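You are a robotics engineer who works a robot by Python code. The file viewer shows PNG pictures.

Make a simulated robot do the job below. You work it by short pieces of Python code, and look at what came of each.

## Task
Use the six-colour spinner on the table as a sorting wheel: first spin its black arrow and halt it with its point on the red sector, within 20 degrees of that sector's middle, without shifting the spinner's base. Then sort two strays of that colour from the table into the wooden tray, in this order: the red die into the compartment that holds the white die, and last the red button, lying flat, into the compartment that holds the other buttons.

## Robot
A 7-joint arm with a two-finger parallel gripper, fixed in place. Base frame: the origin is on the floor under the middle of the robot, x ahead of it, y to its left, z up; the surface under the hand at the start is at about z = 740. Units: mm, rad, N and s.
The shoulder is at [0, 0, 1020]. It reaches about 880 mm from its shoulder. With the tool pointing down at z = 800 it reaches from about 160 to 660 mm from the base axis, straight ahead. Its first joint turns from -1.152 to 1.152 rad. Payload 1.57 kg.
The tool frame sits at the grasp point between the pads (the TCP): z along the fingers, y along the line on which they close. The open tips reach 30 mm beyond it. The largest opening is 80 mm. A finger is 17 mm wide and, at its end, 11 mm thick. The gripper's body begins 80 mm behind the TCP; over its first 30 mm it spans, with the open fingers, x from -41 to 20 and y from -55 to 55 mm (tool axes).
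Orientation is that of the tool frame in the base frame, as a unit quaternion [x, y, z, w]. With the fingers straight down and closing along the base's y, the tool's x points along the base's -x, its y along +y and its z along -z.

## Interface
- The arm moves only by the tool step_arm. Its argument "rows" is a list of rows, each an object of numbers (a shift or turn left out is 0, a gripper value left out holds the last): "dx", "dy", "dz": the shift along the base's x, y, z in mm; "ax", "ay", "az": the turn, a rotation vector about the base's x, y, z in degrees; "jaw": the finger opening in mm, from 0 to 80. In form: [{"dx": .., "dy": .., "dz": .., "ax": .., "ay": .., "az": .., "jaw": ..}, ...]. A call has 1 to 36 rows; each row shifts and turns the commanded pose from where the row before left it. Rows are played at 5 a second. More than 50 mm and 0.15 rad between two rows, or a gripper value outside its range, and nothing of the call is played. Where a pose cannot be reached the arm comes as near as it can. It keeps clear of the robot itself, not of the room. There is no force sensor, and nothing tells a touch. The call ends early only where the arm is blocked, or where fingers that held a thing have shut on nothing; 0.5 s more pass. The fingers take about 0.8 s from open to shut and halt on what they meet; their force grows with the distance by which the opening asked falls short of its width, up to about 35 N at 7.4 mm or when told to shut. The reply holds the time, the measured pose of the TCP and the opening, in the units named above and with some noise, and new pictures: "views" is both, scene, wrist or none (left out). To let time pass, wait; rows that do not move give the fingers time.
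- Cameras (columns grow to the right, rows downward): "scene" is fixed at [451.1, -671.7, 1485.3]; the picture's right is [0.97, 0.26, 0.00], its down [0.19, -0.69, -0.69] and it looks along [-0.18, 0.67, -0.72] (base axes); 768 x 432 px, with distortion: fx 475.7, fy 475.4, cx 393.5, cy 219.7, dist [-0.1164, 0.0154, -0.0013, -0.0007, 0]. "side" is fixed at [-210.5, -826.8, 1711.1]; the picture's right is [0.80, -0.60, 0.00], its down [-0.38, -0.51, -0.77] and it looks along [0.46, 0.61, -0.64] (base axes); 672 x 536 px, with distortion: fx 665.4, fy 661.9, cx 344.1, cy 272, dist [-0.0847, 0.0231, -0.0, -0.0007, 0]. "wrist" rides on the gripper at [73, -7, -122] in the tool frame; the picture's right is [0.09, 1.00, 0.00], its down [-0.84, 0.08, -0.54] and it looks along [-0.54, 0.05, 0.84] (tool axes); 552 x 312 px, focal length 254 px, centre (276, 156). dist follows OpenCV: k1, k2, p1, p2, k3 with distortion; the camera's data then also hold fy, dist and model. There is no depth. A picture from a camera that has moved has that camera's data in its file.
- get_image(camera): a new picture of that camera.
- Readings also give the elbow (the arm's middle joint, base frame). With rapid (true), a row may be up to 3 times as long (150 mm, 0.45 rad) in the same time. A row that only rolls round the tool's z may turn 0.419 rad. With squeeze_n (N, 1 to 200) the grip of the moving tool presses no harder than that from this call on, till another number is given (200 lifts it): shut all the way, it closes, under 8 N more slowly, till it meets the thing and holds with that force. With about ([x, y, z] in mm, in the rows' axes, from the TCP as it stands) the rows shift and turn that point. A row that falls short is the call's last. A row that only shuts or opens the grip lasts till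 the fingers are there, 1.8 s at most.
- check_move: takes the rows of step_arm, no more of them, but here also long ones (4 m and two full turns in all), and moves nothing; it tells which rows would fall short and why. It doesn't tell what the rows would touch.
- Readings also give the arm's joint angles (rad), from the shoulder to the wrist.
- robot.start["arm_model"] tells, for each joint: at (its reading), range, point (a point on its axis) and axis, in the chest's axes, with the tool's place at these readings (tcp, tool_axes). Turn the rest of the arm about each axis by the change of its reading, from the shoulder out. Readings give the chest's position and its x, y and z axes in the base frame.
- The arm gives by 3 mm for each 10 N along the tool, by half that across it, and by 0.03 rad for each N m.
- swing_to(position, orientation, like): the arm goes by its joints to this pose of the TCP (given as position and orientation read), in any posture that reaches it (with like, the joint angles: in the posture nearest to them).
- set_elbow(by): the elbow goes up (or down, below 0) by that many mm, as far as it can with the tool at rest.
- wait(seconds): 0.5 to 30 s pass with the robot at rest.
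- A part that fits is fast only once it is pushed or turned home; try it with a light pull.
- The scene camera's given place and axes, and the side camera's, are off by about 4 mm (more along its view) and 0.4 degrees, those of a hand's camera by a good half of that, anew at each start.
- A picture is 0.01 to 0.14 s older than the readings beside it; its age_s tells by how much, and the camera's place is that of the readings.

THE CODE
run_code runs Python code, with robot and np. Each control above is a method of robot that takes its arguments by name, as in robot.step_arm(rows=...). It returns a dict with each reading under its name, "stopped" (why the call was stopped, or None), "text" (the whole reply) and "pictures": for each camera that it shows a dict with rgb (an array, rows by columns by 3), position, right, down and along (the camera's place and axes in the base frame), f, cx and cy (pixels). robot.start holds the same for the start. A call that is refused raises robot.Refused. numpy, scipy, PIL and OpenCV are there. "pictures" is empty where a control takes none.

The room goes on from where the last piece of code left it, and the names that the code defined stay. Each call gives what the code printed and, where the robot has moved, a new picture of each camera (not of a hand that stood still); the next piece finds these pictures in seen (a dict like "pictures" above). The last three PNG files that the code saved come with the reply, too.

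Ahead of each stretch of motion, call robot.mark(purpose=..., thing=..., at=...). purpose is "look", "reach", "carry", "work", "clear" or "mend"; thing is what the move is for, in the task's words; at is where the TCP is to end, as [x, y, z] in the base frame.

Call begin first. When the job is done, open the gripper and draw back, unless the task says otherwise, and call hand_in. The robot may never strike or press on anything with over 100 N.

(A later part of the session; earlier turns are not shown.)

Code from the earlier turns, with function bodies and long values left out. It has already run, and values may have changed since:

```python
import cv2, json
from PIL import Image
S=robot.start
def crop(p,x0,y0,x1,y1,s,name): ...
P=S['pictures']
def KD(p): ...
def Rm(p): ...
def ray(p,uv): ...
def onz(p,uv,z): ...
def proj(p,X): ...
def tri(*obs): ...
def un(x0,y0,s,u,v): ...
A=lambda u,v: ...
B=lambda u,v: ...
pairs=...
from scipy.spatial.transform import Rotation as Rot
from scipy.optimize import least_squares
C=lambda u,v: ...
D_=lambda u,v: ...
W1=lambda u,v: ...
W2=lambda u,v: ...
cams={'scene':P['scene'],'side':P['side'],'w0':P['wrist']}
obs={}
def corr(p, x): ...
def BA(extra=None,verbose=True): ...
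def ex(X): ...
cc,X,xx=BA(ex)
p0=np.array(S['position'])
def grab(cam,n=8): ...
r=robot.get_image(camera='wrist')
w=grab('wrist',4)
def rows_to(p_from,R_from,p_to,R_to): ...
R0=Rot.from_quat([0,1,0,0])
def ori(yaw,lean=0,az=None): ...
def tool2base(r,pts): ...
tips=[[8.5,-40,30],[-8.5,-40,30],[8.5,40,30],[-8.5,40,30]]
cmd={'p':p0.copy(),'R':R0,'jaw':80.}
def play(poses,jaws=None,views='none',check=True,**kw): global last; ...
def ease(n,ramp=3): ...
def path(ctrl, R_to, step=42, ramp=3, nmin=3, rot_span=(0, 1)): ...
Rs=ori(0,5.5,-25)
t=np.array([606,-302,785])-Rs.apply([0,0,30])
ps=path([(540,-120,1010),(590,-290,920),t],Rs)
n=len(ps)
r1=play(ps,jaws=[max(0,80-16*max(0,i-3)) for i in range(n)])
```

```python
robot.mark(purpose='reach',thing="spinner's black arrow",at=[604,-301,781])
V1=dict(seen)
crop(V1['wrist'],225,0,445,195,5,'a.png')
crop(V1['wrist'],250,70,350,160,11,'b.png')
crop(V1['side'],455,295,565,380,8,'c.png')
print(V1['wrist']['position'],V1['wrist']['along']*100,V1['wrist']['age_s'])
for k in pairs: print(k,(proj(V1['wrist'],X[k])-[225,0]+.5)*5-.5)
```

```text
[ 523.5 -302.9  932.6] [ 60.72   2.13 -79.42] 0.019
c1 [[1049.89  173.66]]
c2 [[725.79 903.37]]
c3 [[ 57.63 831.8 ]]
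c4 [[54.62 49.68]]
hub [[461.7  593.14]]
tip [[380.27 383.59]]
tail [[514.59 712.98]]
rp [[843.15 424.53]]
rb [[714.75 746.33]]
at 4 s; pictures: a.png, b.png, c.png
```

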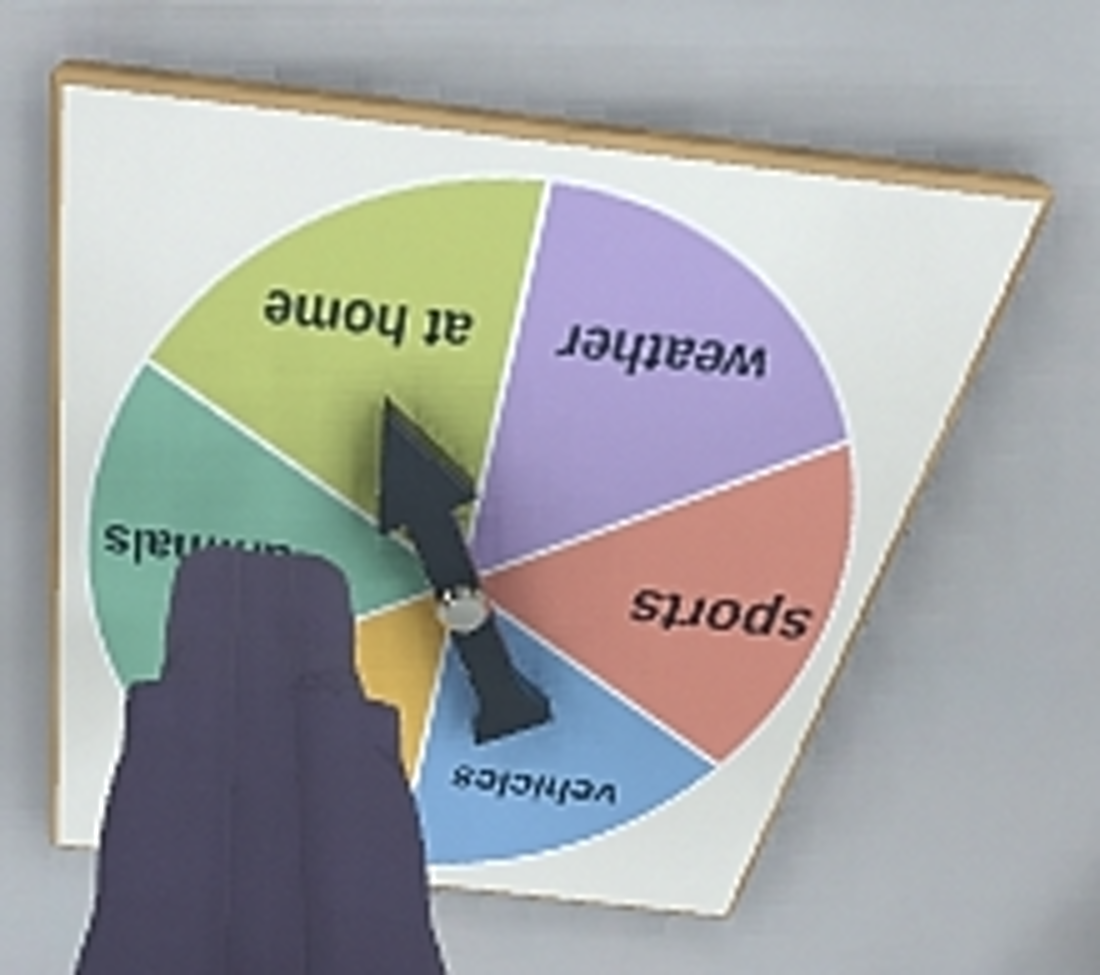

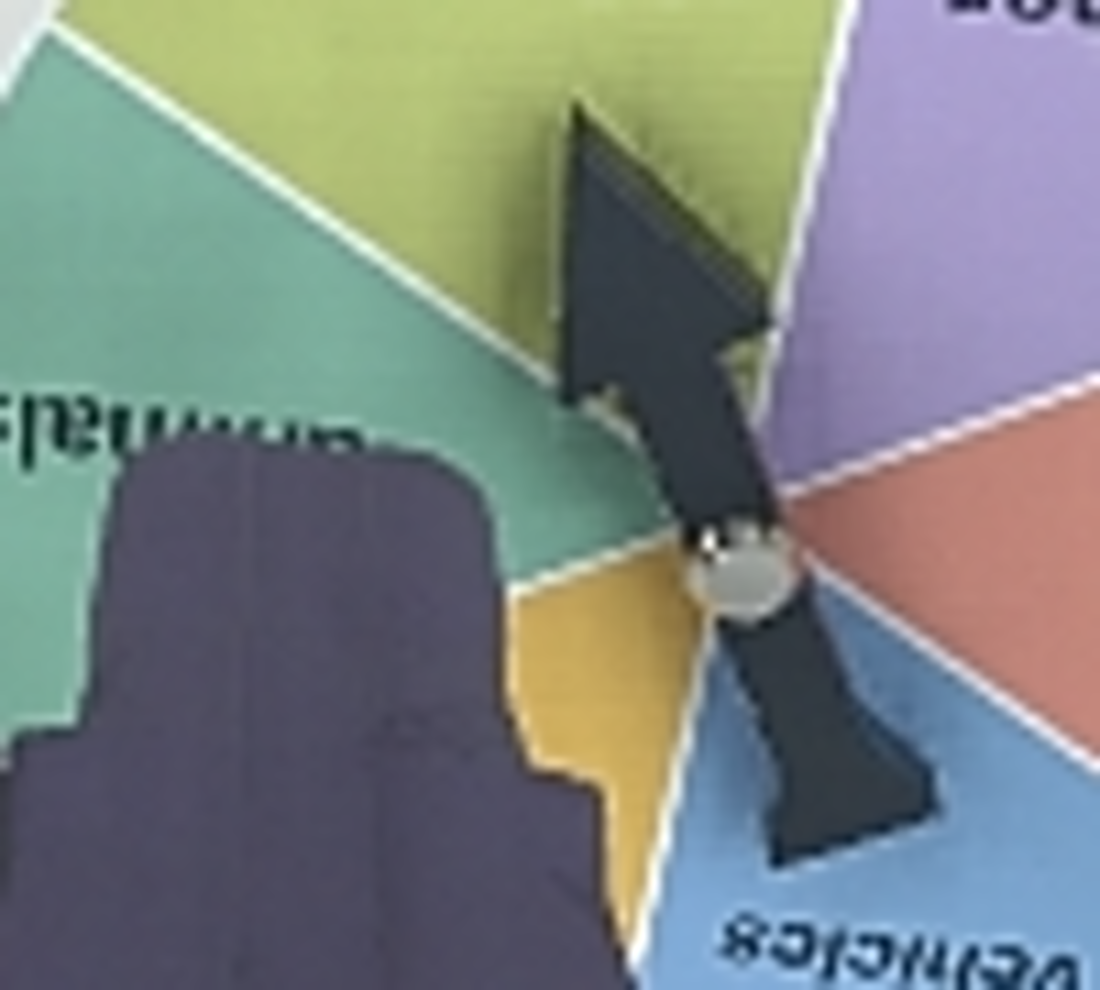

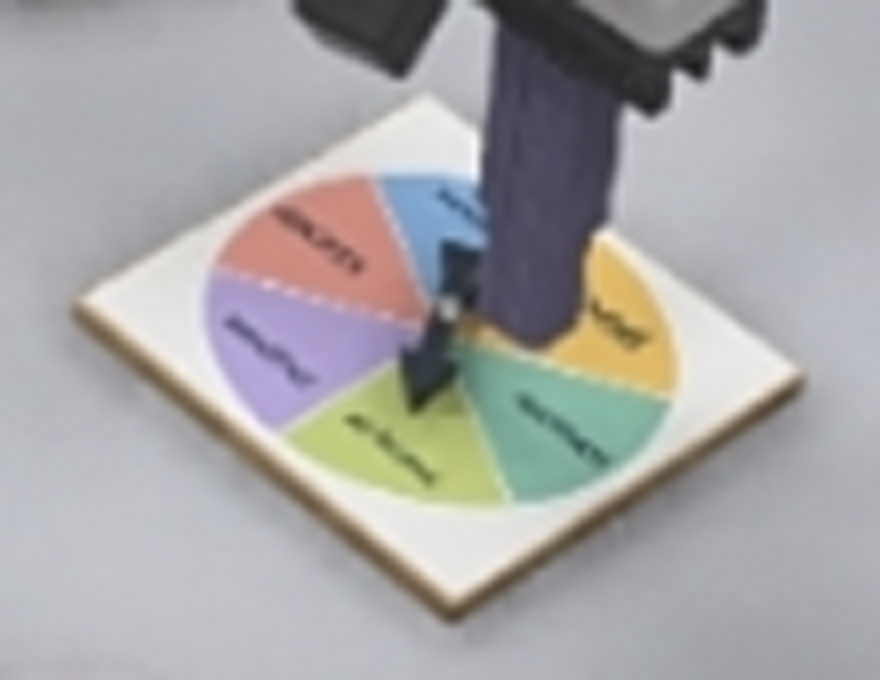

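```python
cams['w1']=V1['wrist']
E=lambda u,v:un(225,0,5,u,v); F=lambda u,v:un(250,70,11,u,v)
for k,uv in {'c1':E(1043,201),'c2':E(725,914),'c3':E(59,845),'c4':E(63,83),'rp':E(851,442),'rb':E(720,768),'hub':F(745,580),'tip':F(580,115),'tail':F(857,838)}.items(): obs[k]['w1']=uv
obs['c1'].update(scene=A(178,89),side=B(77,304));obs['c2'].update(scene=A(772,209),side=B(428,93));obs['c3'].update(scene=A(766,778),side=B(802,370));obs['c4'].update(scene=A(114,639),side=B(453,602))
obs['lp']={'scene':A(174,356),'side':B(279,437),'w1':E(549,179)}
obs['lg']={'scene':A(298,617),'side':B(510,504),'w1':E(147,360)}
toolobs=[('w1',tool2base(r1,[8.5,0,30]),(277.7,110.1),.5),
 ('side',tool2base(S,[0,-47,29.5]),un(260,50,8,548,908),.8),('side',tool2base(S,[0,41,30]),un(260,50,8,358,768),.8),('scene',tool2base(S,[0,-47,29.5]),un(470,0,7,296,698),.8)]
def BA(extra=None,show=None):
    names=list(obs); X0=np.array([tri(*[(cams[c],uv) for c,uv in obs[k].items()])[0] for k in names])
    ws=[c for c in cams if c[0]=='w']
    n0=18+6*len(ws)
    def get(x):
        cc={'scene':corr(cams['scene'],x[0:6]),'side':corr(cams['side'],x[6:12])}
        for i,w in enumerate(ws): cc[w]=corr(cams[w],x[12:18]+x[18+6*i:24+6*i])
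        return cc,dict(zip(names,x[n0:].reshape(-1,3)))
    def res(x):
        cc,X=get(x); r=[]
        for c in cc:
            ks=[k for k in names if c in obs[k]]
            if ks: r+=list(((proj(cc[c],[X[k] for k in ks])-np.array([obs[k][c] for k in ks]))/(0.3 if c[0]=='s' else 0.4)).ravel())
        r+=list(x[0:6]/[3,3,5,.3,.3,.3])+list(x[6:12]/[3,3,5,.3,.3,.3])+list(x[12:18]/[1.6,1.6,2.5,.17,.17,.17])
        for i in range(len(ws)): r+=list(x[18+6*i:24+6*i]/[.3,.3,.3,.05,.05,.05])
        for c,Pt,uv,sd in toolobs: r+=list((proj(cc[c],Pt)[0]-uv)/sd)
        if extra: r+=list(extra(X))
        return np.array(r)
    s=least_squares(res,np.r_[np.zeros(n0),X0.ravel()],loss='soft_l1',f_scale=2)
    cc,X=get(s.x); sd=np.sqrt(np.diag(np.linalg.inv(s.jac.T@s.jac)))
    print(s.x[:18].reshape(3,6),sd[12:18],s.cost)
    for i,k in enumerate(names):
        if show is None or k in show: print(k,X[k],sd[n0+3*i:n0+3*i+3],{c:round(float(np.linalg.norm(proj(cc[c],X[k])[0]-obs[k][c])),1) for c in obs[k]})
    for c,Pt,uv,_ in toolobs: print(c,proj(cc[c],Pt)[0]-uv)
    return cc,X,s.x
def ex(X):
    z=np.array([X[k][2] for k in ['c1','c2','c3','c4','rp','rb','lp','lg']]); z2=np.array([X[k][2] for k in ['t++','t+-','t--','t-+']])
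    return np.r_[(z-z.mean())/.2,(z2-z2.mean())/.5]
cc,X,xx=BA(ex)
H=np.mean([X[k] for k in ['c1','c2','c3','c4']],0);print('H',H)
for z in [753,754,755,756]:
    pts=np.array([onz(cc['w1'],F(*uv),z) for uv in [(581,128),(563,407),(772,330),(773,868),(940,811)]])
    print(z,(pts-H)[:,:2].round(1).tolist())
def overlay(p,im,sets,x0,y0,x1,y1,s,name):
    c=cv2.resize(np.ascontiguousarray(im[y0:y1,x0:x1]),None,fx=s,fy=s,interpolation=cv2.INTER_CUBIC)
    for pts in sets:
        uv=(proj(p,pts)-[x0,y0]+.5)*s-.5
        cv2.polylines(c,[np.round(uv*16).astype(np.int32)],True,(0,255,0),1,cv2.LINE_AA,4)
    Image.fromarray(c).save(name)
rect=[[8.5,-11,30],[8.5,11,30],[-8.5,11,30],[-8.5,-11,30]]
overlay(cc['side'],V1['side']['rgb'],[tool2base(r1,rect)],490,305,550,360,14,'a.png')
overlay(cc['scene'],V1['scene']['rgb'],[tool2base(r1,rect)],520,355,580,410,14,'b.png')
```

```text
[[ 2.   -0.47  2.73 -0.35 -0.1  -0.09]
 [-0.28  1.32 -2.45  0.06  0.13  0.12]
 [-1.14 -0.64  0.02  0.13  0.09  0.46]] [0.53 0.64 1.34 0.14 0.1  0.1 ] 37.1869339619974
c1 [ 553.87 -207.03  750.01] [0.74 0.59 1.55] {'scene': 0.1, 'side': 0.8, 'w0': 1.5, 'w1': 0.4}
c2 [ 682.8  -206.93  750.19] [1.03 0.58 1.54] {'scene': 0.5, 'side': 0.1, 'w0': 0.4, 'w1': 0.6}
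c3 [ 682.58 -335.27  750.3 ] [1.04 0.45 1.55] {'scene': 0.1, 'side': 0.0, 'w1': 0.2}
c4 [ 553.71 -335.32  750.24] [0.75 0.41 1.54] {'scene': 0.3, 'side': 0.2, 'w1': 0.3}
hub [ 617.96 -271.57  760.26] [1.01 0.53 1.83] {'scene': 0.2, 'side': 0.1, 'w1': 0.2}
tip [ 589.51 -287.67  752.44] [0.88 0.47 1.78] {'scene': 0.1, 'side': 0.4, 'w1': 0.2}
tail [ 640.63 -258.19  757.26] [1.13 0.61 1.9 ] {'scene': 0.3, 'side': 0.4, 'w1': 0.1}
rp [ 588.34 -219.61  750.41] [0.81 0.54 1.55] {'scene': 0.4, 'side': 0.2, 'w0': 1.0, 'w1': 0.3}
rb [ 647.82 -219.79  750.34] [0.95 0.56 1.54] {'scene': 0.3, 'side': 0.2, 'w0': 0.4, 'w1': 0.7}
t++ [526.27 278.27 764.16] [1.05 1.02 1.43] {'scene': 0.2, 'side': 0.1, 'w0': 0.2}
t+- [526.8  -19.71 764.39] [0.82 0.71 1.37] {'scene': 0.0, 'side': 0.0, 'w0': 0.1}
t-- [329.14 -20.65 764.53] [0.82 1.05 1.44] {'scene': 0.4, 'side': 0.3}
t-+ [328.73 276.64 764.29] [1.05 1.5  1.46] {'scene': 0.3, 'side': 0.3}
bk1 [482.69 248.68 749.65] [1.01 1.02 1.67] {'scene': 0.2, 'side': 0.3, 'w0': 0.1}
bk2 [454.92 222.88 749.32] [0.95 0.94 1.6 ] {'scene': 0.1, 'side': 0.2, 'w0': 0.0}
blue [486.93 205.01 749.72] [0.96 0.93 1.56] {'scene': 0.1, 'side': 0.1, 'w0': 0.1}
wdie [459.92 148.34 762.51] [0.89 0.83 1.47] {'scene': 0.2, 'side': 0.3, 'w0': 0.4}
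x1 [427.93 177.55 763.42] [0.88 0.85 1.48] {'scene': 0.0, 'side': 0.3, 'w0': 0.2}
x2 [427.5   80.15 764.01] [0.81 0.77 1.4 ] {'scene': 0.2, 'side': 0.2, 'w0': 0.1}
rbut [289.75  47.34 744.75] [0.89 1.48 1.89] {'scene': 0.1, 'side': 0.1}
sr [227.67 -31.45 785.46] [0.83 1.33 1.76] {'scene': 0.0, 'side': 0.0}
sb [202.85 -86.5  785.23] [0.83 1.25 1.75] {'scene': 0.0, 'side': 0.0}
rdie [ 186.19 -189.83  758.68] [0.84 1.14 1.81] {'scene': 0.2, 'side': 0.2}
dom1 [449.86  22.84 754.11] [0.8  0.76 1.42] {'scene': 0.1, 'side': 0.2, 'w0': 0.2}
lp [ 558.41 -271.35  750.29] [0.76 0.43 1.54] {'scene': 0.3, 'side': 0.4, 'w1': 0.3}
lg [ 588.34 -322.69  750.32] [0.82 0.42 1.54] {'scene': 0.3, 'side': 0.4, 'w1': 0.4}
w1 [-0.05 -0.04]
side [ 0.05 -0.19]
side [-0.06  0.65]
scene [0.3  0.03]
H [ 618.24 -271.14  750.18]
753 [[-28.1, -16.3], [-8.1, -14.3], [-15.6, -1.0], [29.0, 8.2], [22.0, 19.8]]
754 [[-28.5, -16.4], [-8.6, -14.4], [-16.0, -1.2], [28.3, 8.0], [21.3, 19.5]]
755 [[-28.8, -16.4], [-9.1, -14.5], [-16.5, -1.4], [27.6, 7.8], [20.7, 19.2]]
756 [[-29.2, -16.5], [-9.5, -14.6], [-16.9, -1.5], [26.9, 7.5], [20.0, 18.9]]
at 4 s; pictures: a.png, b.png
```

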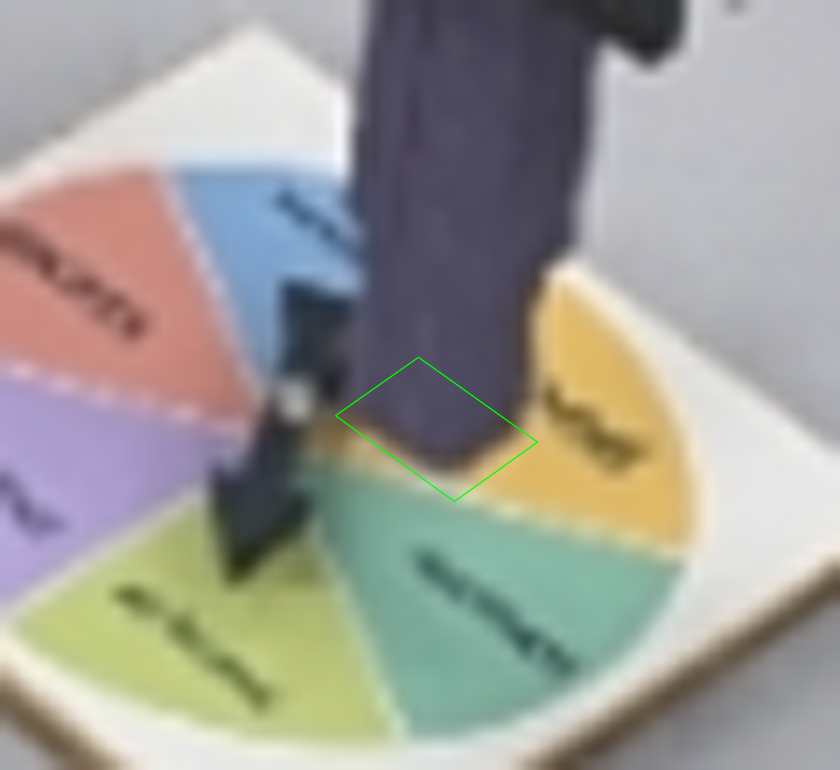

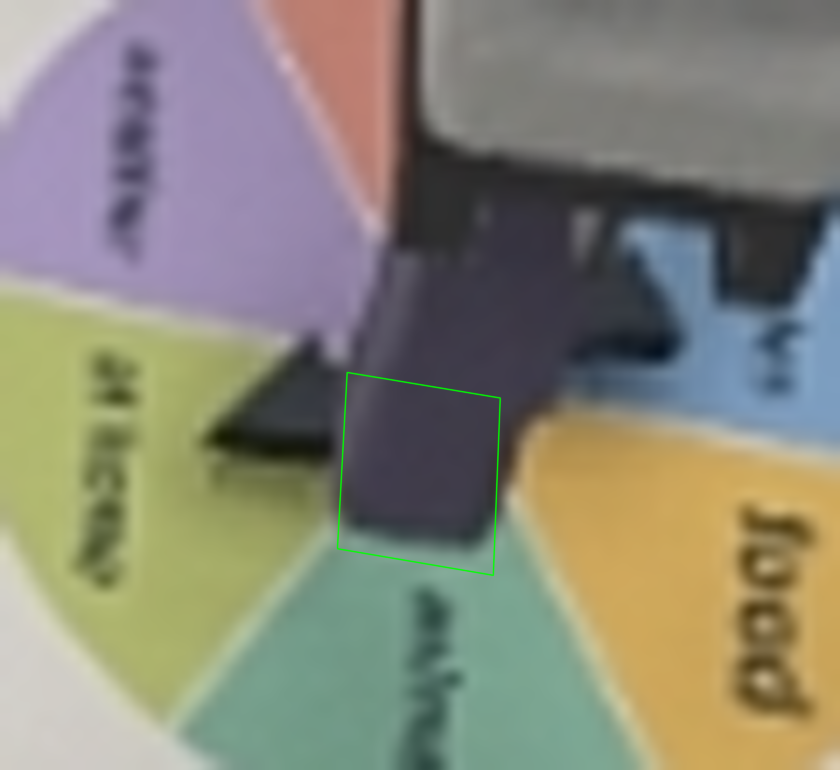

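```python
off=np.array(r1['position'])-cmd['p']
t=np.array([607,-302.5,753.2])-Rs.apply([0,0,30])
robot.mark(purpose='reach',thing="spinner's black arrow",at=t.tolist())
r2=play(path([t-off],Rs,step=10,ramp=2))
print(tool2base(r2,rect))
```

```text
time: 5.4
position: [604.1, -302.3, 782.0]
orientation: [-0.002, 0.999, -0.018, 0.04]
grip_width: 0.0
joint angles: [0.464, 1.388, 0.016, 0.452, 0.003, 1.197, -0.469]
elbow: [329.1, -165.1, 1057.1]
joints allow a turn about the tool's z of: [3.491, -2.443]
chest position: [0.1, -0.1, 1020.1]
chest axes: [[1.0, 0.0, 0.0], [0.0, 1.0, 0.0], [0.0, 0.0, 1.0]] 
stopped None cmd [ 603.29 -300.17  781.52] err [ 0.81 -2.13  0.48] [0.25 0.4  0.23]
[[ 598.06 -314.41  751.83]
 [ 598.   -292.43  751.04]
 [ 614.94 -292.34  752.4 ]
 [ 615.   -314.32  753.19]]
at 5 s; pictures: scene, wrist, side
```

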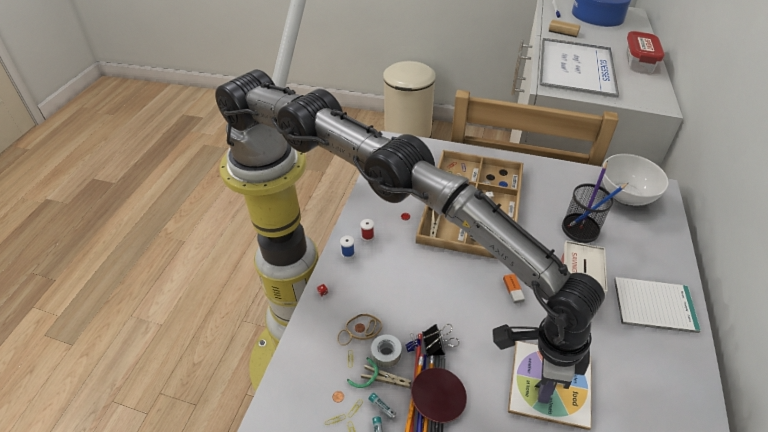

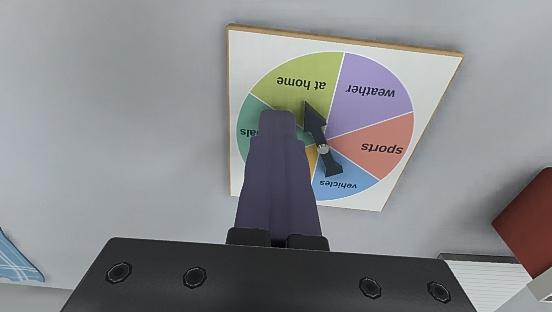

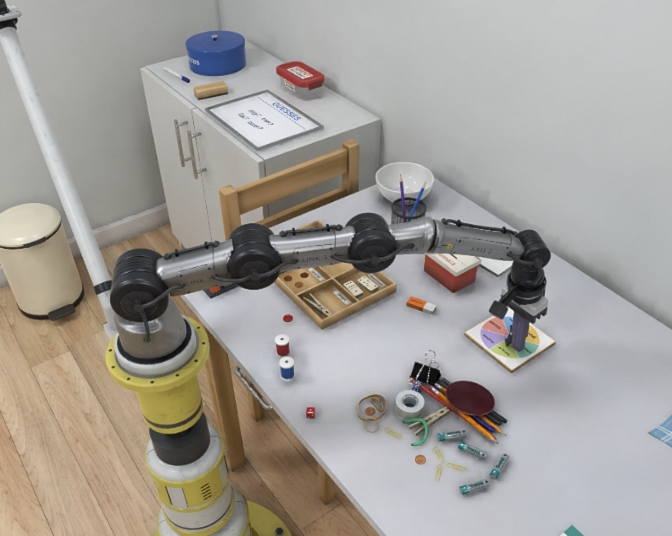

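```python
V2=dict(seen)
def gray(p): return cv2.cvtColor(p['rgb'],cv2.COLOR_RGB2GRAY).astype(np.float32)
w2=corr(V2['wrist'],xx[12:18]);w1=corr(V1['wrist'],xx[12:18])
cs=np.array([X[k] for k in ['c1','c2','c3','c4']])
H0=cv2.getPerspectiveTransform(proj(w2,cs).astype(np.float32),proj(w1,cs).astype(np.float32)).astype(np.float32)
m=np.zeros((312,552),np.uint8);cv2.fillPoly(m,[proj(w1,cs).round().astype(np.int32)],255);m=cv2.dilate(m,np.ones((3,3)))
cv2.fillPoly(m,[np.array([[250,82],[292,82],[292,70],[330,90],[342,152],[320,152],[320,200],[225,200]])],0)
c_,H21=cv2.findTransformECC(gray(w2),gray(w1),H0,cv2.MOTION_HOMOGRAPHY,(3,200,1e-7),m,3)
print(c_)
cams['w2']=V2['wrist']
for k in ['c1','c2','c3','c4','rp','rb','lp','lg']:
    uv=cv2.perspectiveTransform(np.array([[obs[k]['w1']]],float),np.linalg.inv(H21))[0,0]
    obs[k]['w2']=tuple(uv); print(k,uv,tri((w1,obs[k]['w1']),(w2,uv)))
cc,X,xx=BA(ex,show=['c1','c2','c3','c4','rbut','rdie','hub'])
print(V1['wrist']['position']-V2['wrist']['position'])
crop(V2['wrist'],240,85,360,190,9,'a.png')
overlay(cc['side'],V2['side']['rgb'],[tool2base(r2,rect)],490,315,550,370,14,'b.png')
overlay(cc['scene'],V2['scene']['rgb'],[tool2base(r2,rect)],515,365,575,420,14,'c.png')
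```

```text
0.9757073258595759
c1 [461.75  57.23] (array([ 554.82, -202.1 ,  740.91]), [0.8508190195254827, 0.8508190195256925])
c2 [380.32 210.79] (array([ 694.1 , -199.08,  736.29]), [0.8518484085561224, 0.8518484085560599])
c3 [230.82 195.15] (array([ 701.61, -338.7 ,  729.35]), [0.29801029312740107, 0.2980102931274522])
c4 [228.73  29.27] (array([ 560.62, -342.13,  711.32]), [0.11847926000447602, 0.11847926000455128])
rp [413.36 110.99] (array([ 592.51, -212.69,  737.19]), [0.849686771994519, 0.84968677199452])
rb [380.26 180.61] (array([ 658.34, -211.64,  735.58]), [0.8234234305951915, 0.8234234305950668])
lp [344.1   51.72] (array([ 561.75, -267.24,  730.51]), [0.7189101593616266, 0.7189101593615445])
lg [249.38  91.93] (array([ 599.05, -325.78,  720.95]), [0.20297645662544103, 0.20297645662551675])
[[ 1.38 -0.13  3.04 -0.38 -0.15 -0.12]
 [-0.35  1.77 -2.11  0.03  0.13  0.07]
 [-1.61  0.48  0.03  0.08  0.02  0.35]] [0.48 0.67 1.34 0.12 0.09 0.09] 48.62597161738806
c1 [ 553.99 -206.72  749.44] [0.72 0.54 1.5 ] {'scene': 0.1, 'side': 0.7, 'w0': 1.5, 'w1': 0.0, 'w2': 0.3}
c2 [ 682.79 -206.69  749.6 ] [0.99 0.56 1.49] {'scene': 0.6, 'side': 0.2, 'w0': 0.4, 'w1': 0.3, 'w2': 0.4}
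c3 [ 682.5  -335.14  749.73] [1.   0.42 1.5 ] {'scene': 0.1, 'side': 0.0, 'w1': 0.4, 'w2': 0.3}
c4 [ 553.81 -335.13  749.71] [0.73 0.39 1.49] {'scene': 0.4, 'side': 0.2, 'w1': 0.2, 'w2': 0.3}
hub [ 618.01 -271.46  759.93] [1.   0.54 1.8 ] {'scene': 0.2, 'side': 0.2, 'w1': 0.3}
rbut [290.04  47.86 744.53] [0.89 1.48 1.88] {'scene': 0.1, 'side': 0.1}
rdie [ 186.26 -189.35  758.44] [0.84 1.14 1.8 ] {'scene': 0.2, 'side': 0.2}
w1 [-0.09  0.07]
side [-0.07 -0.15]
side [-0.2   0.72]
scene [0.11 0.01]
[ 2.2  0.9 35.7]
at 5 s; pictures: a.png, b.png, c.png
```

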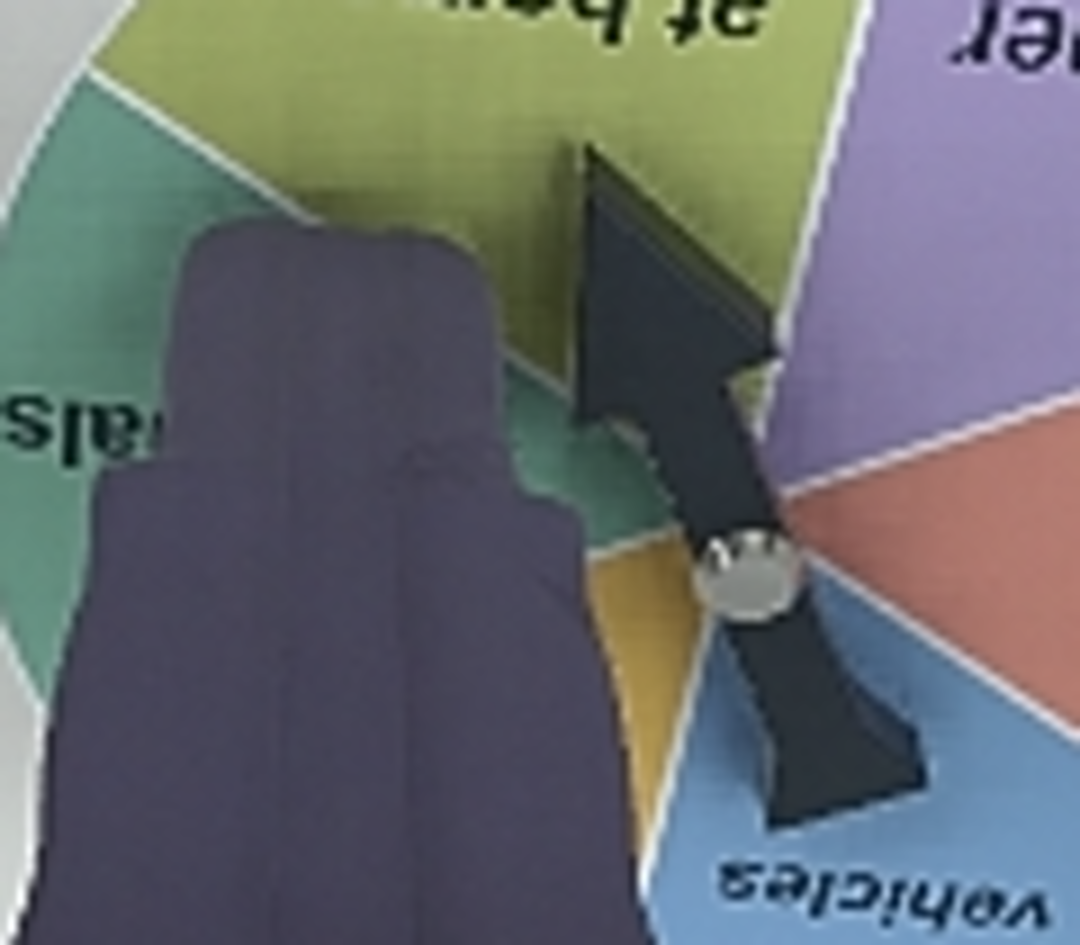

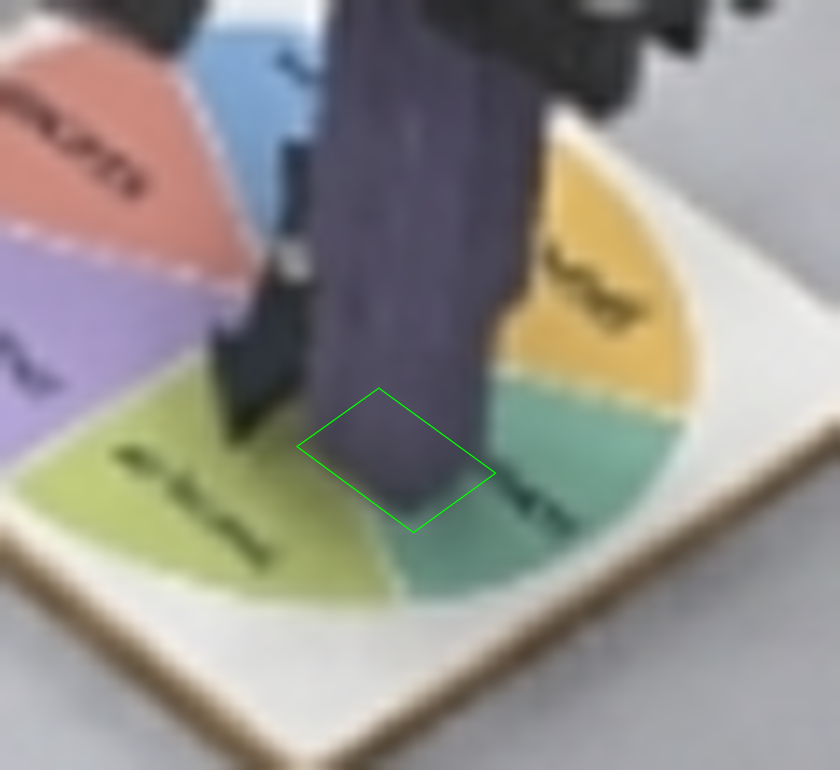

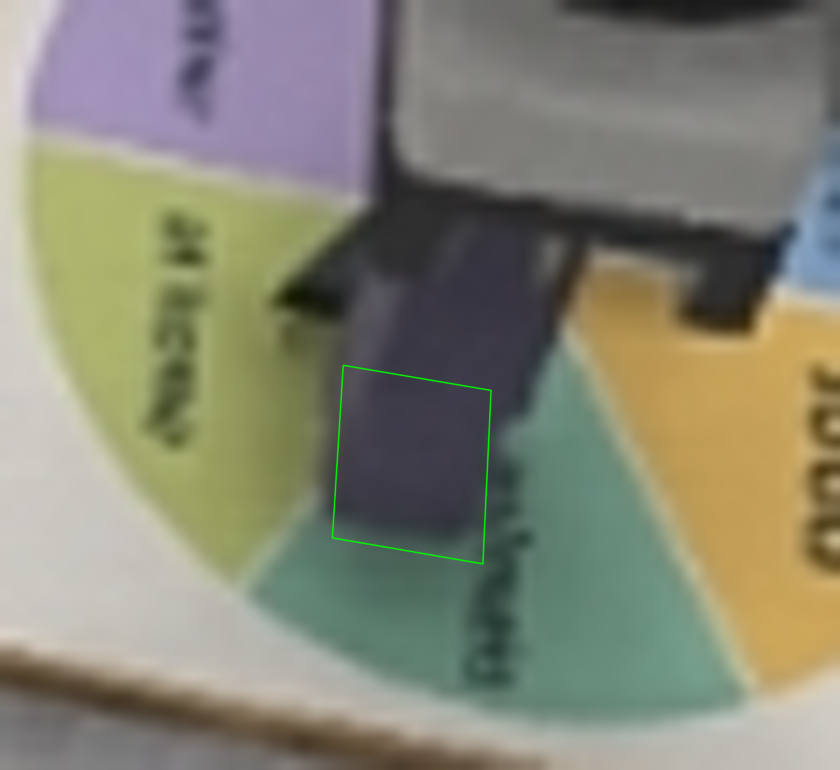

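```python
H=np.mean([X[k] for k in ['c1','c2','c3','c4']],0)
arrow=np.array([(33.5,0),(15.4,7.6),(15.4,3.7),(-18,3.7),(-27,6.7),(-27,-6.7),(-18,-3.7),(15.4,-3.7),(15.4,-7.6)])
def arrow3(a,z=6.2):
    c,s=np.cos(np.radians(a)),np.sin(np.radians(a)); q=arrow@np.array([[c,s],[-s,c]])
    return np.c_[q+H[:2],np.full(len(q),H[2]+z)]
def pushed(c,a):
    while True:
        q=arrow3(a)[:,:2]; d=np.concatenate([np.linspace(q[i],q[(i+1)%len(q)],30) for i in range(len(q))])-c
        if not np.any((abs(d[:,0])<8.5)&(abs(d[:,1])<10.5)): return a
        a-=.25
def arc_tip(th):
    Rr=25+9*np.clip((th-215)/35,0,1)**2
    return np.array([H[0]+Rr*np.cos(np.radians(th)),H[1]+Rr*np.sin(np.radians(th)),752.2])
a=209.5
for th in range(250,120,-5):
    a=pushed(arc_tip(th)[:2],a); print(th,a,end='; ')
tipcmd=cmd['p']+cmd['R'].apply([0,0,30])
toff=np.array([0.6,-1.4,0.8]); print('\n',tipcmd+toff,arc_tip(250))
def arc_pose(th):
    R=ori(0,2.5+3*np.clip((th-180)/70,0,1),-25)
    return arc_tip(th)-toff-R.apply([0,0,30]),R
ths=250-(250-190)*ease(14,4)
ps=[arc_pose(th) for th in ths]
robot.mark(purpose='work',thing="spinner's black arrow",at=ps[-1][0].tolist())
r3=play(ps)
print(tool2base(r3,rect))
```

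```text
250 209.5; 245 209.5; 240 208.0; 235 199.75; 230 189.0; 225 180.25; 220 173.0; 215 166.5; 210 160.25; 205 153.75; 200 147.0; 195 140.0; 190 133.5; 185 131.75; 180 128.75; 175 126.5; 170 124.0; 165 121.25; 160 118.75; 155 116.0; 150 113.0; 145 107.75; 140 102.0; 135 96.0; 130 89.75; 125 83.5; 
 [ 606.49 -302.78  752.46] [ 606.64 -302.87  752.2 ]
time: 8.4
position: [592.6, -275.5, 781.7]
orientation: [-0.001, 1.0, -0.01, 0.025]
grip_width: 0.0
joint angles: [0.436, 1.258, 0.105, 0.6, 0.003, 1.124, -0.442]
elbow: [327.8, -150.7, 1086.2]
joints allow a turn about the tool's z of: [3.316, -2.443]
chest position: [0.1, -0.1, 1020.1]
chest axes: [[1.0, 0.0, 0.0], [0.0, 1.0, 0.0], [0.0, 0.0, 1.0]] 
stopped None cmd [ 591.66 -273.21  781.36] err [ 0.94 -2.29  0.34] [ 0.09 -0.21  0.12]
[[ 585.63 -287.12  751.54]
 [ 585.59 -265.12  751.1 ]
 [ 602.57 -265.08  751.95]
 [ 602.61 -287.07  752.39]]
at 8 s; pictures: scene, wrist, side
```

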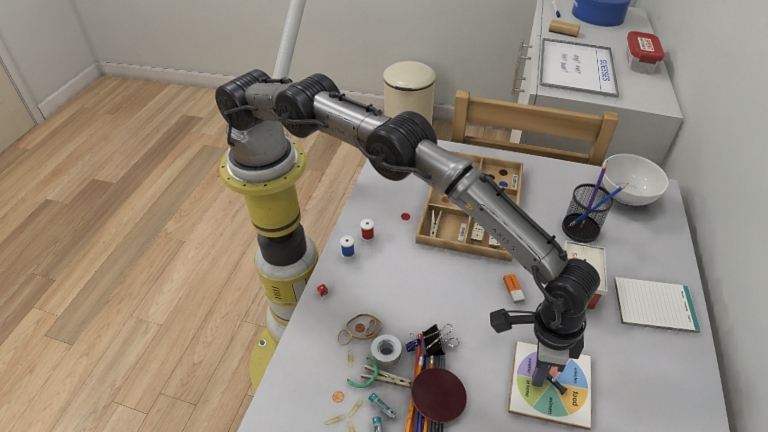

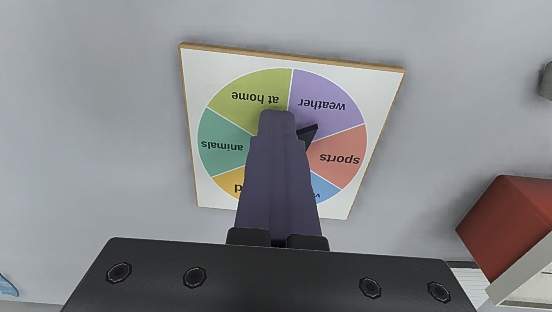

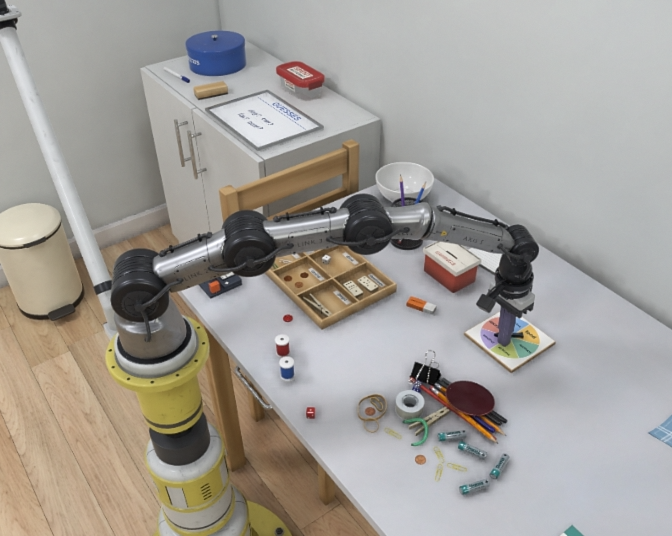

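```python
V3=dict(seen); w3=corr(V3['wrist'],xx[12:18])
cs=np.array([X[k] for k in ['c1','c2','c3','c4']])
overlay(w3,V3['wrist']['rgb'],[cs,arrow3(133.5)],170,30,420,230,5,'a.png')
overlay(cc['side'],V3['side']['rgb'],[cs,arrow3(133.5)],455,295,565,380,9,'b.png')
overlay(cc['scene'],V3['scene']['rgb'],[cs,arrow3(133.5)],495,330,615,432,8,'c.png')
```

```text
at 8 s; pictures: a.png, b.png, c.png
```

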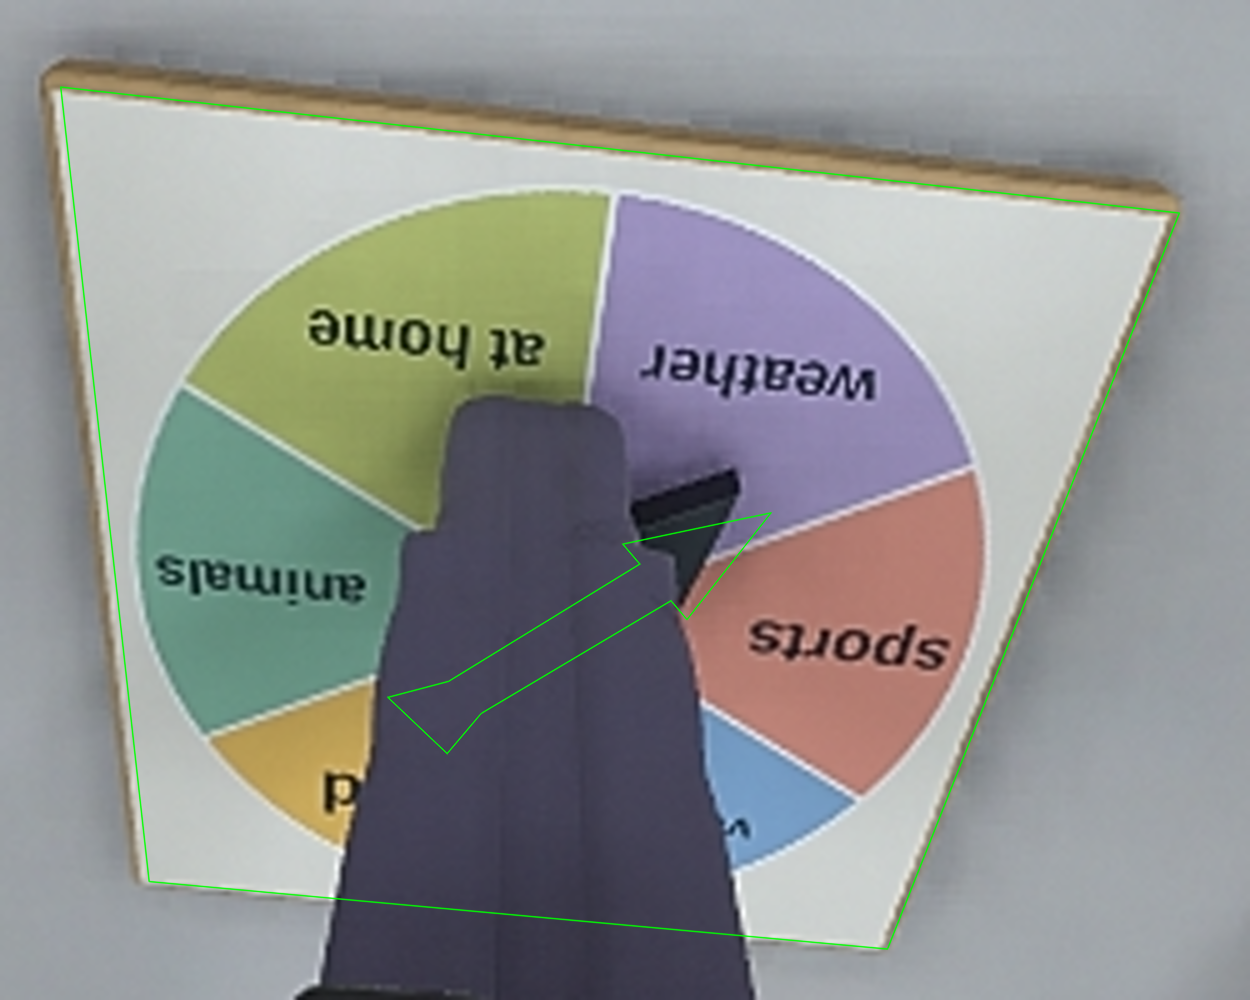

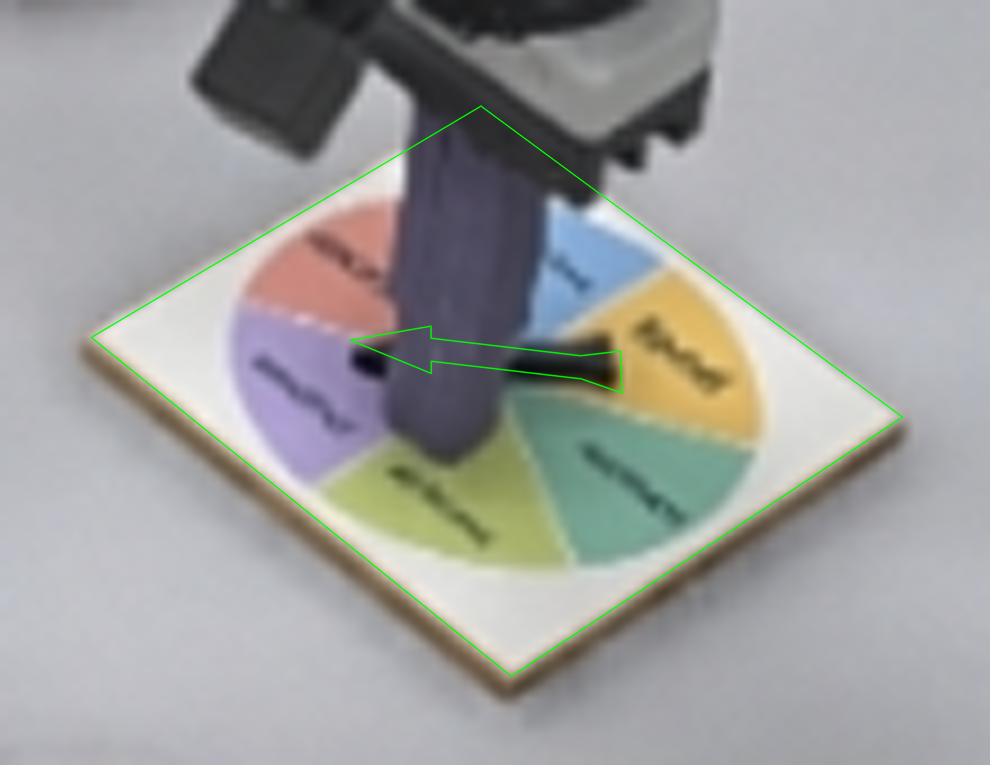

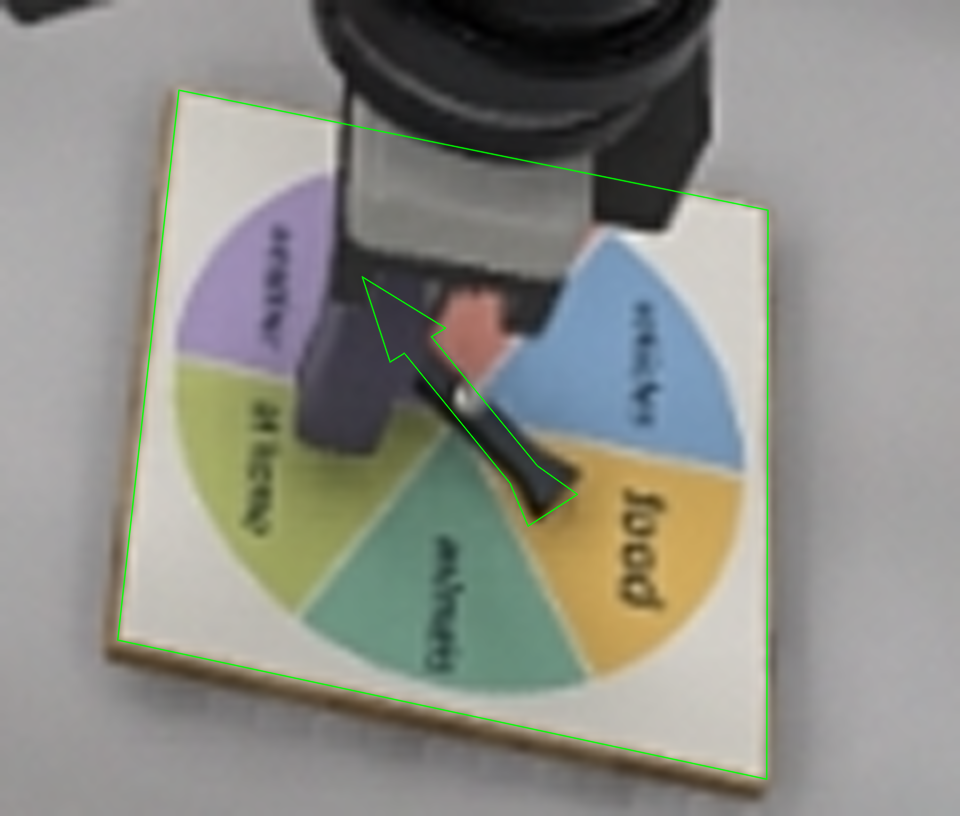

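```python
ths=190-(190-128.5)*ease(13,4)
ps=[arc_pose(th) for th in ths]
robot.mark(purpose='work',thing="spinner's black arrow",at=ps[-1][0].tolist())
r4=play(ps)
print(tool2base(r4,rect))
V4={c:robot.get_image(camera=c)['pictures'][c] for c in ['wrist','side','scene']}
overlay(corr(V4['wrist'],xx[12:18]),V4['wrist']['rgb'],[cs,arrow3(90)],130,10,380,230,5,'a.png')
overlay(cc['side'],V4['side']['rgb'],[cs,arrow3(90)],455,295,565,380,9,'b.png')
overlay(cc['scene'],V4['scene']['rgb'],[cs,arrow3(90)],495,330,615,432,8,'c.png')
```

```text
time: 11.1
position: [601.6, -251.2, 781.8]
orientation: [-0.002, 1.0, -0.007, 0.021]
grip_width: 0.0
joint angles: [0.396, 1.265, 0.099, 0.593, 0.003, 1.143, -0.401]
elbow: [331.7, -143.2, 1085.3]
joints allow a turn about the tool's z of: [3.316, -2.618]
chest position: [0.1, -0.1, 1020.1]
chest axes: [[1.0, 0.0, 0.0], [0.0, 1.0, 0.0], [0.0, 0.0, 1.0]] 
stopped None cmd [ 600.92 -249.4   781.37] err [ 0.68 -1.8   0.43] [ 0.25 -0.14  0.24]
[[ 594.41 -262.65  751.63]
 [ 594.33 -240.65  751.32]
 [ 611.31 -240.58  752.03]
 [ 611.39 -262.58  752.34]]
at 11 s; pictures: scene, wrist, side, a.png, b.png, c.png
```

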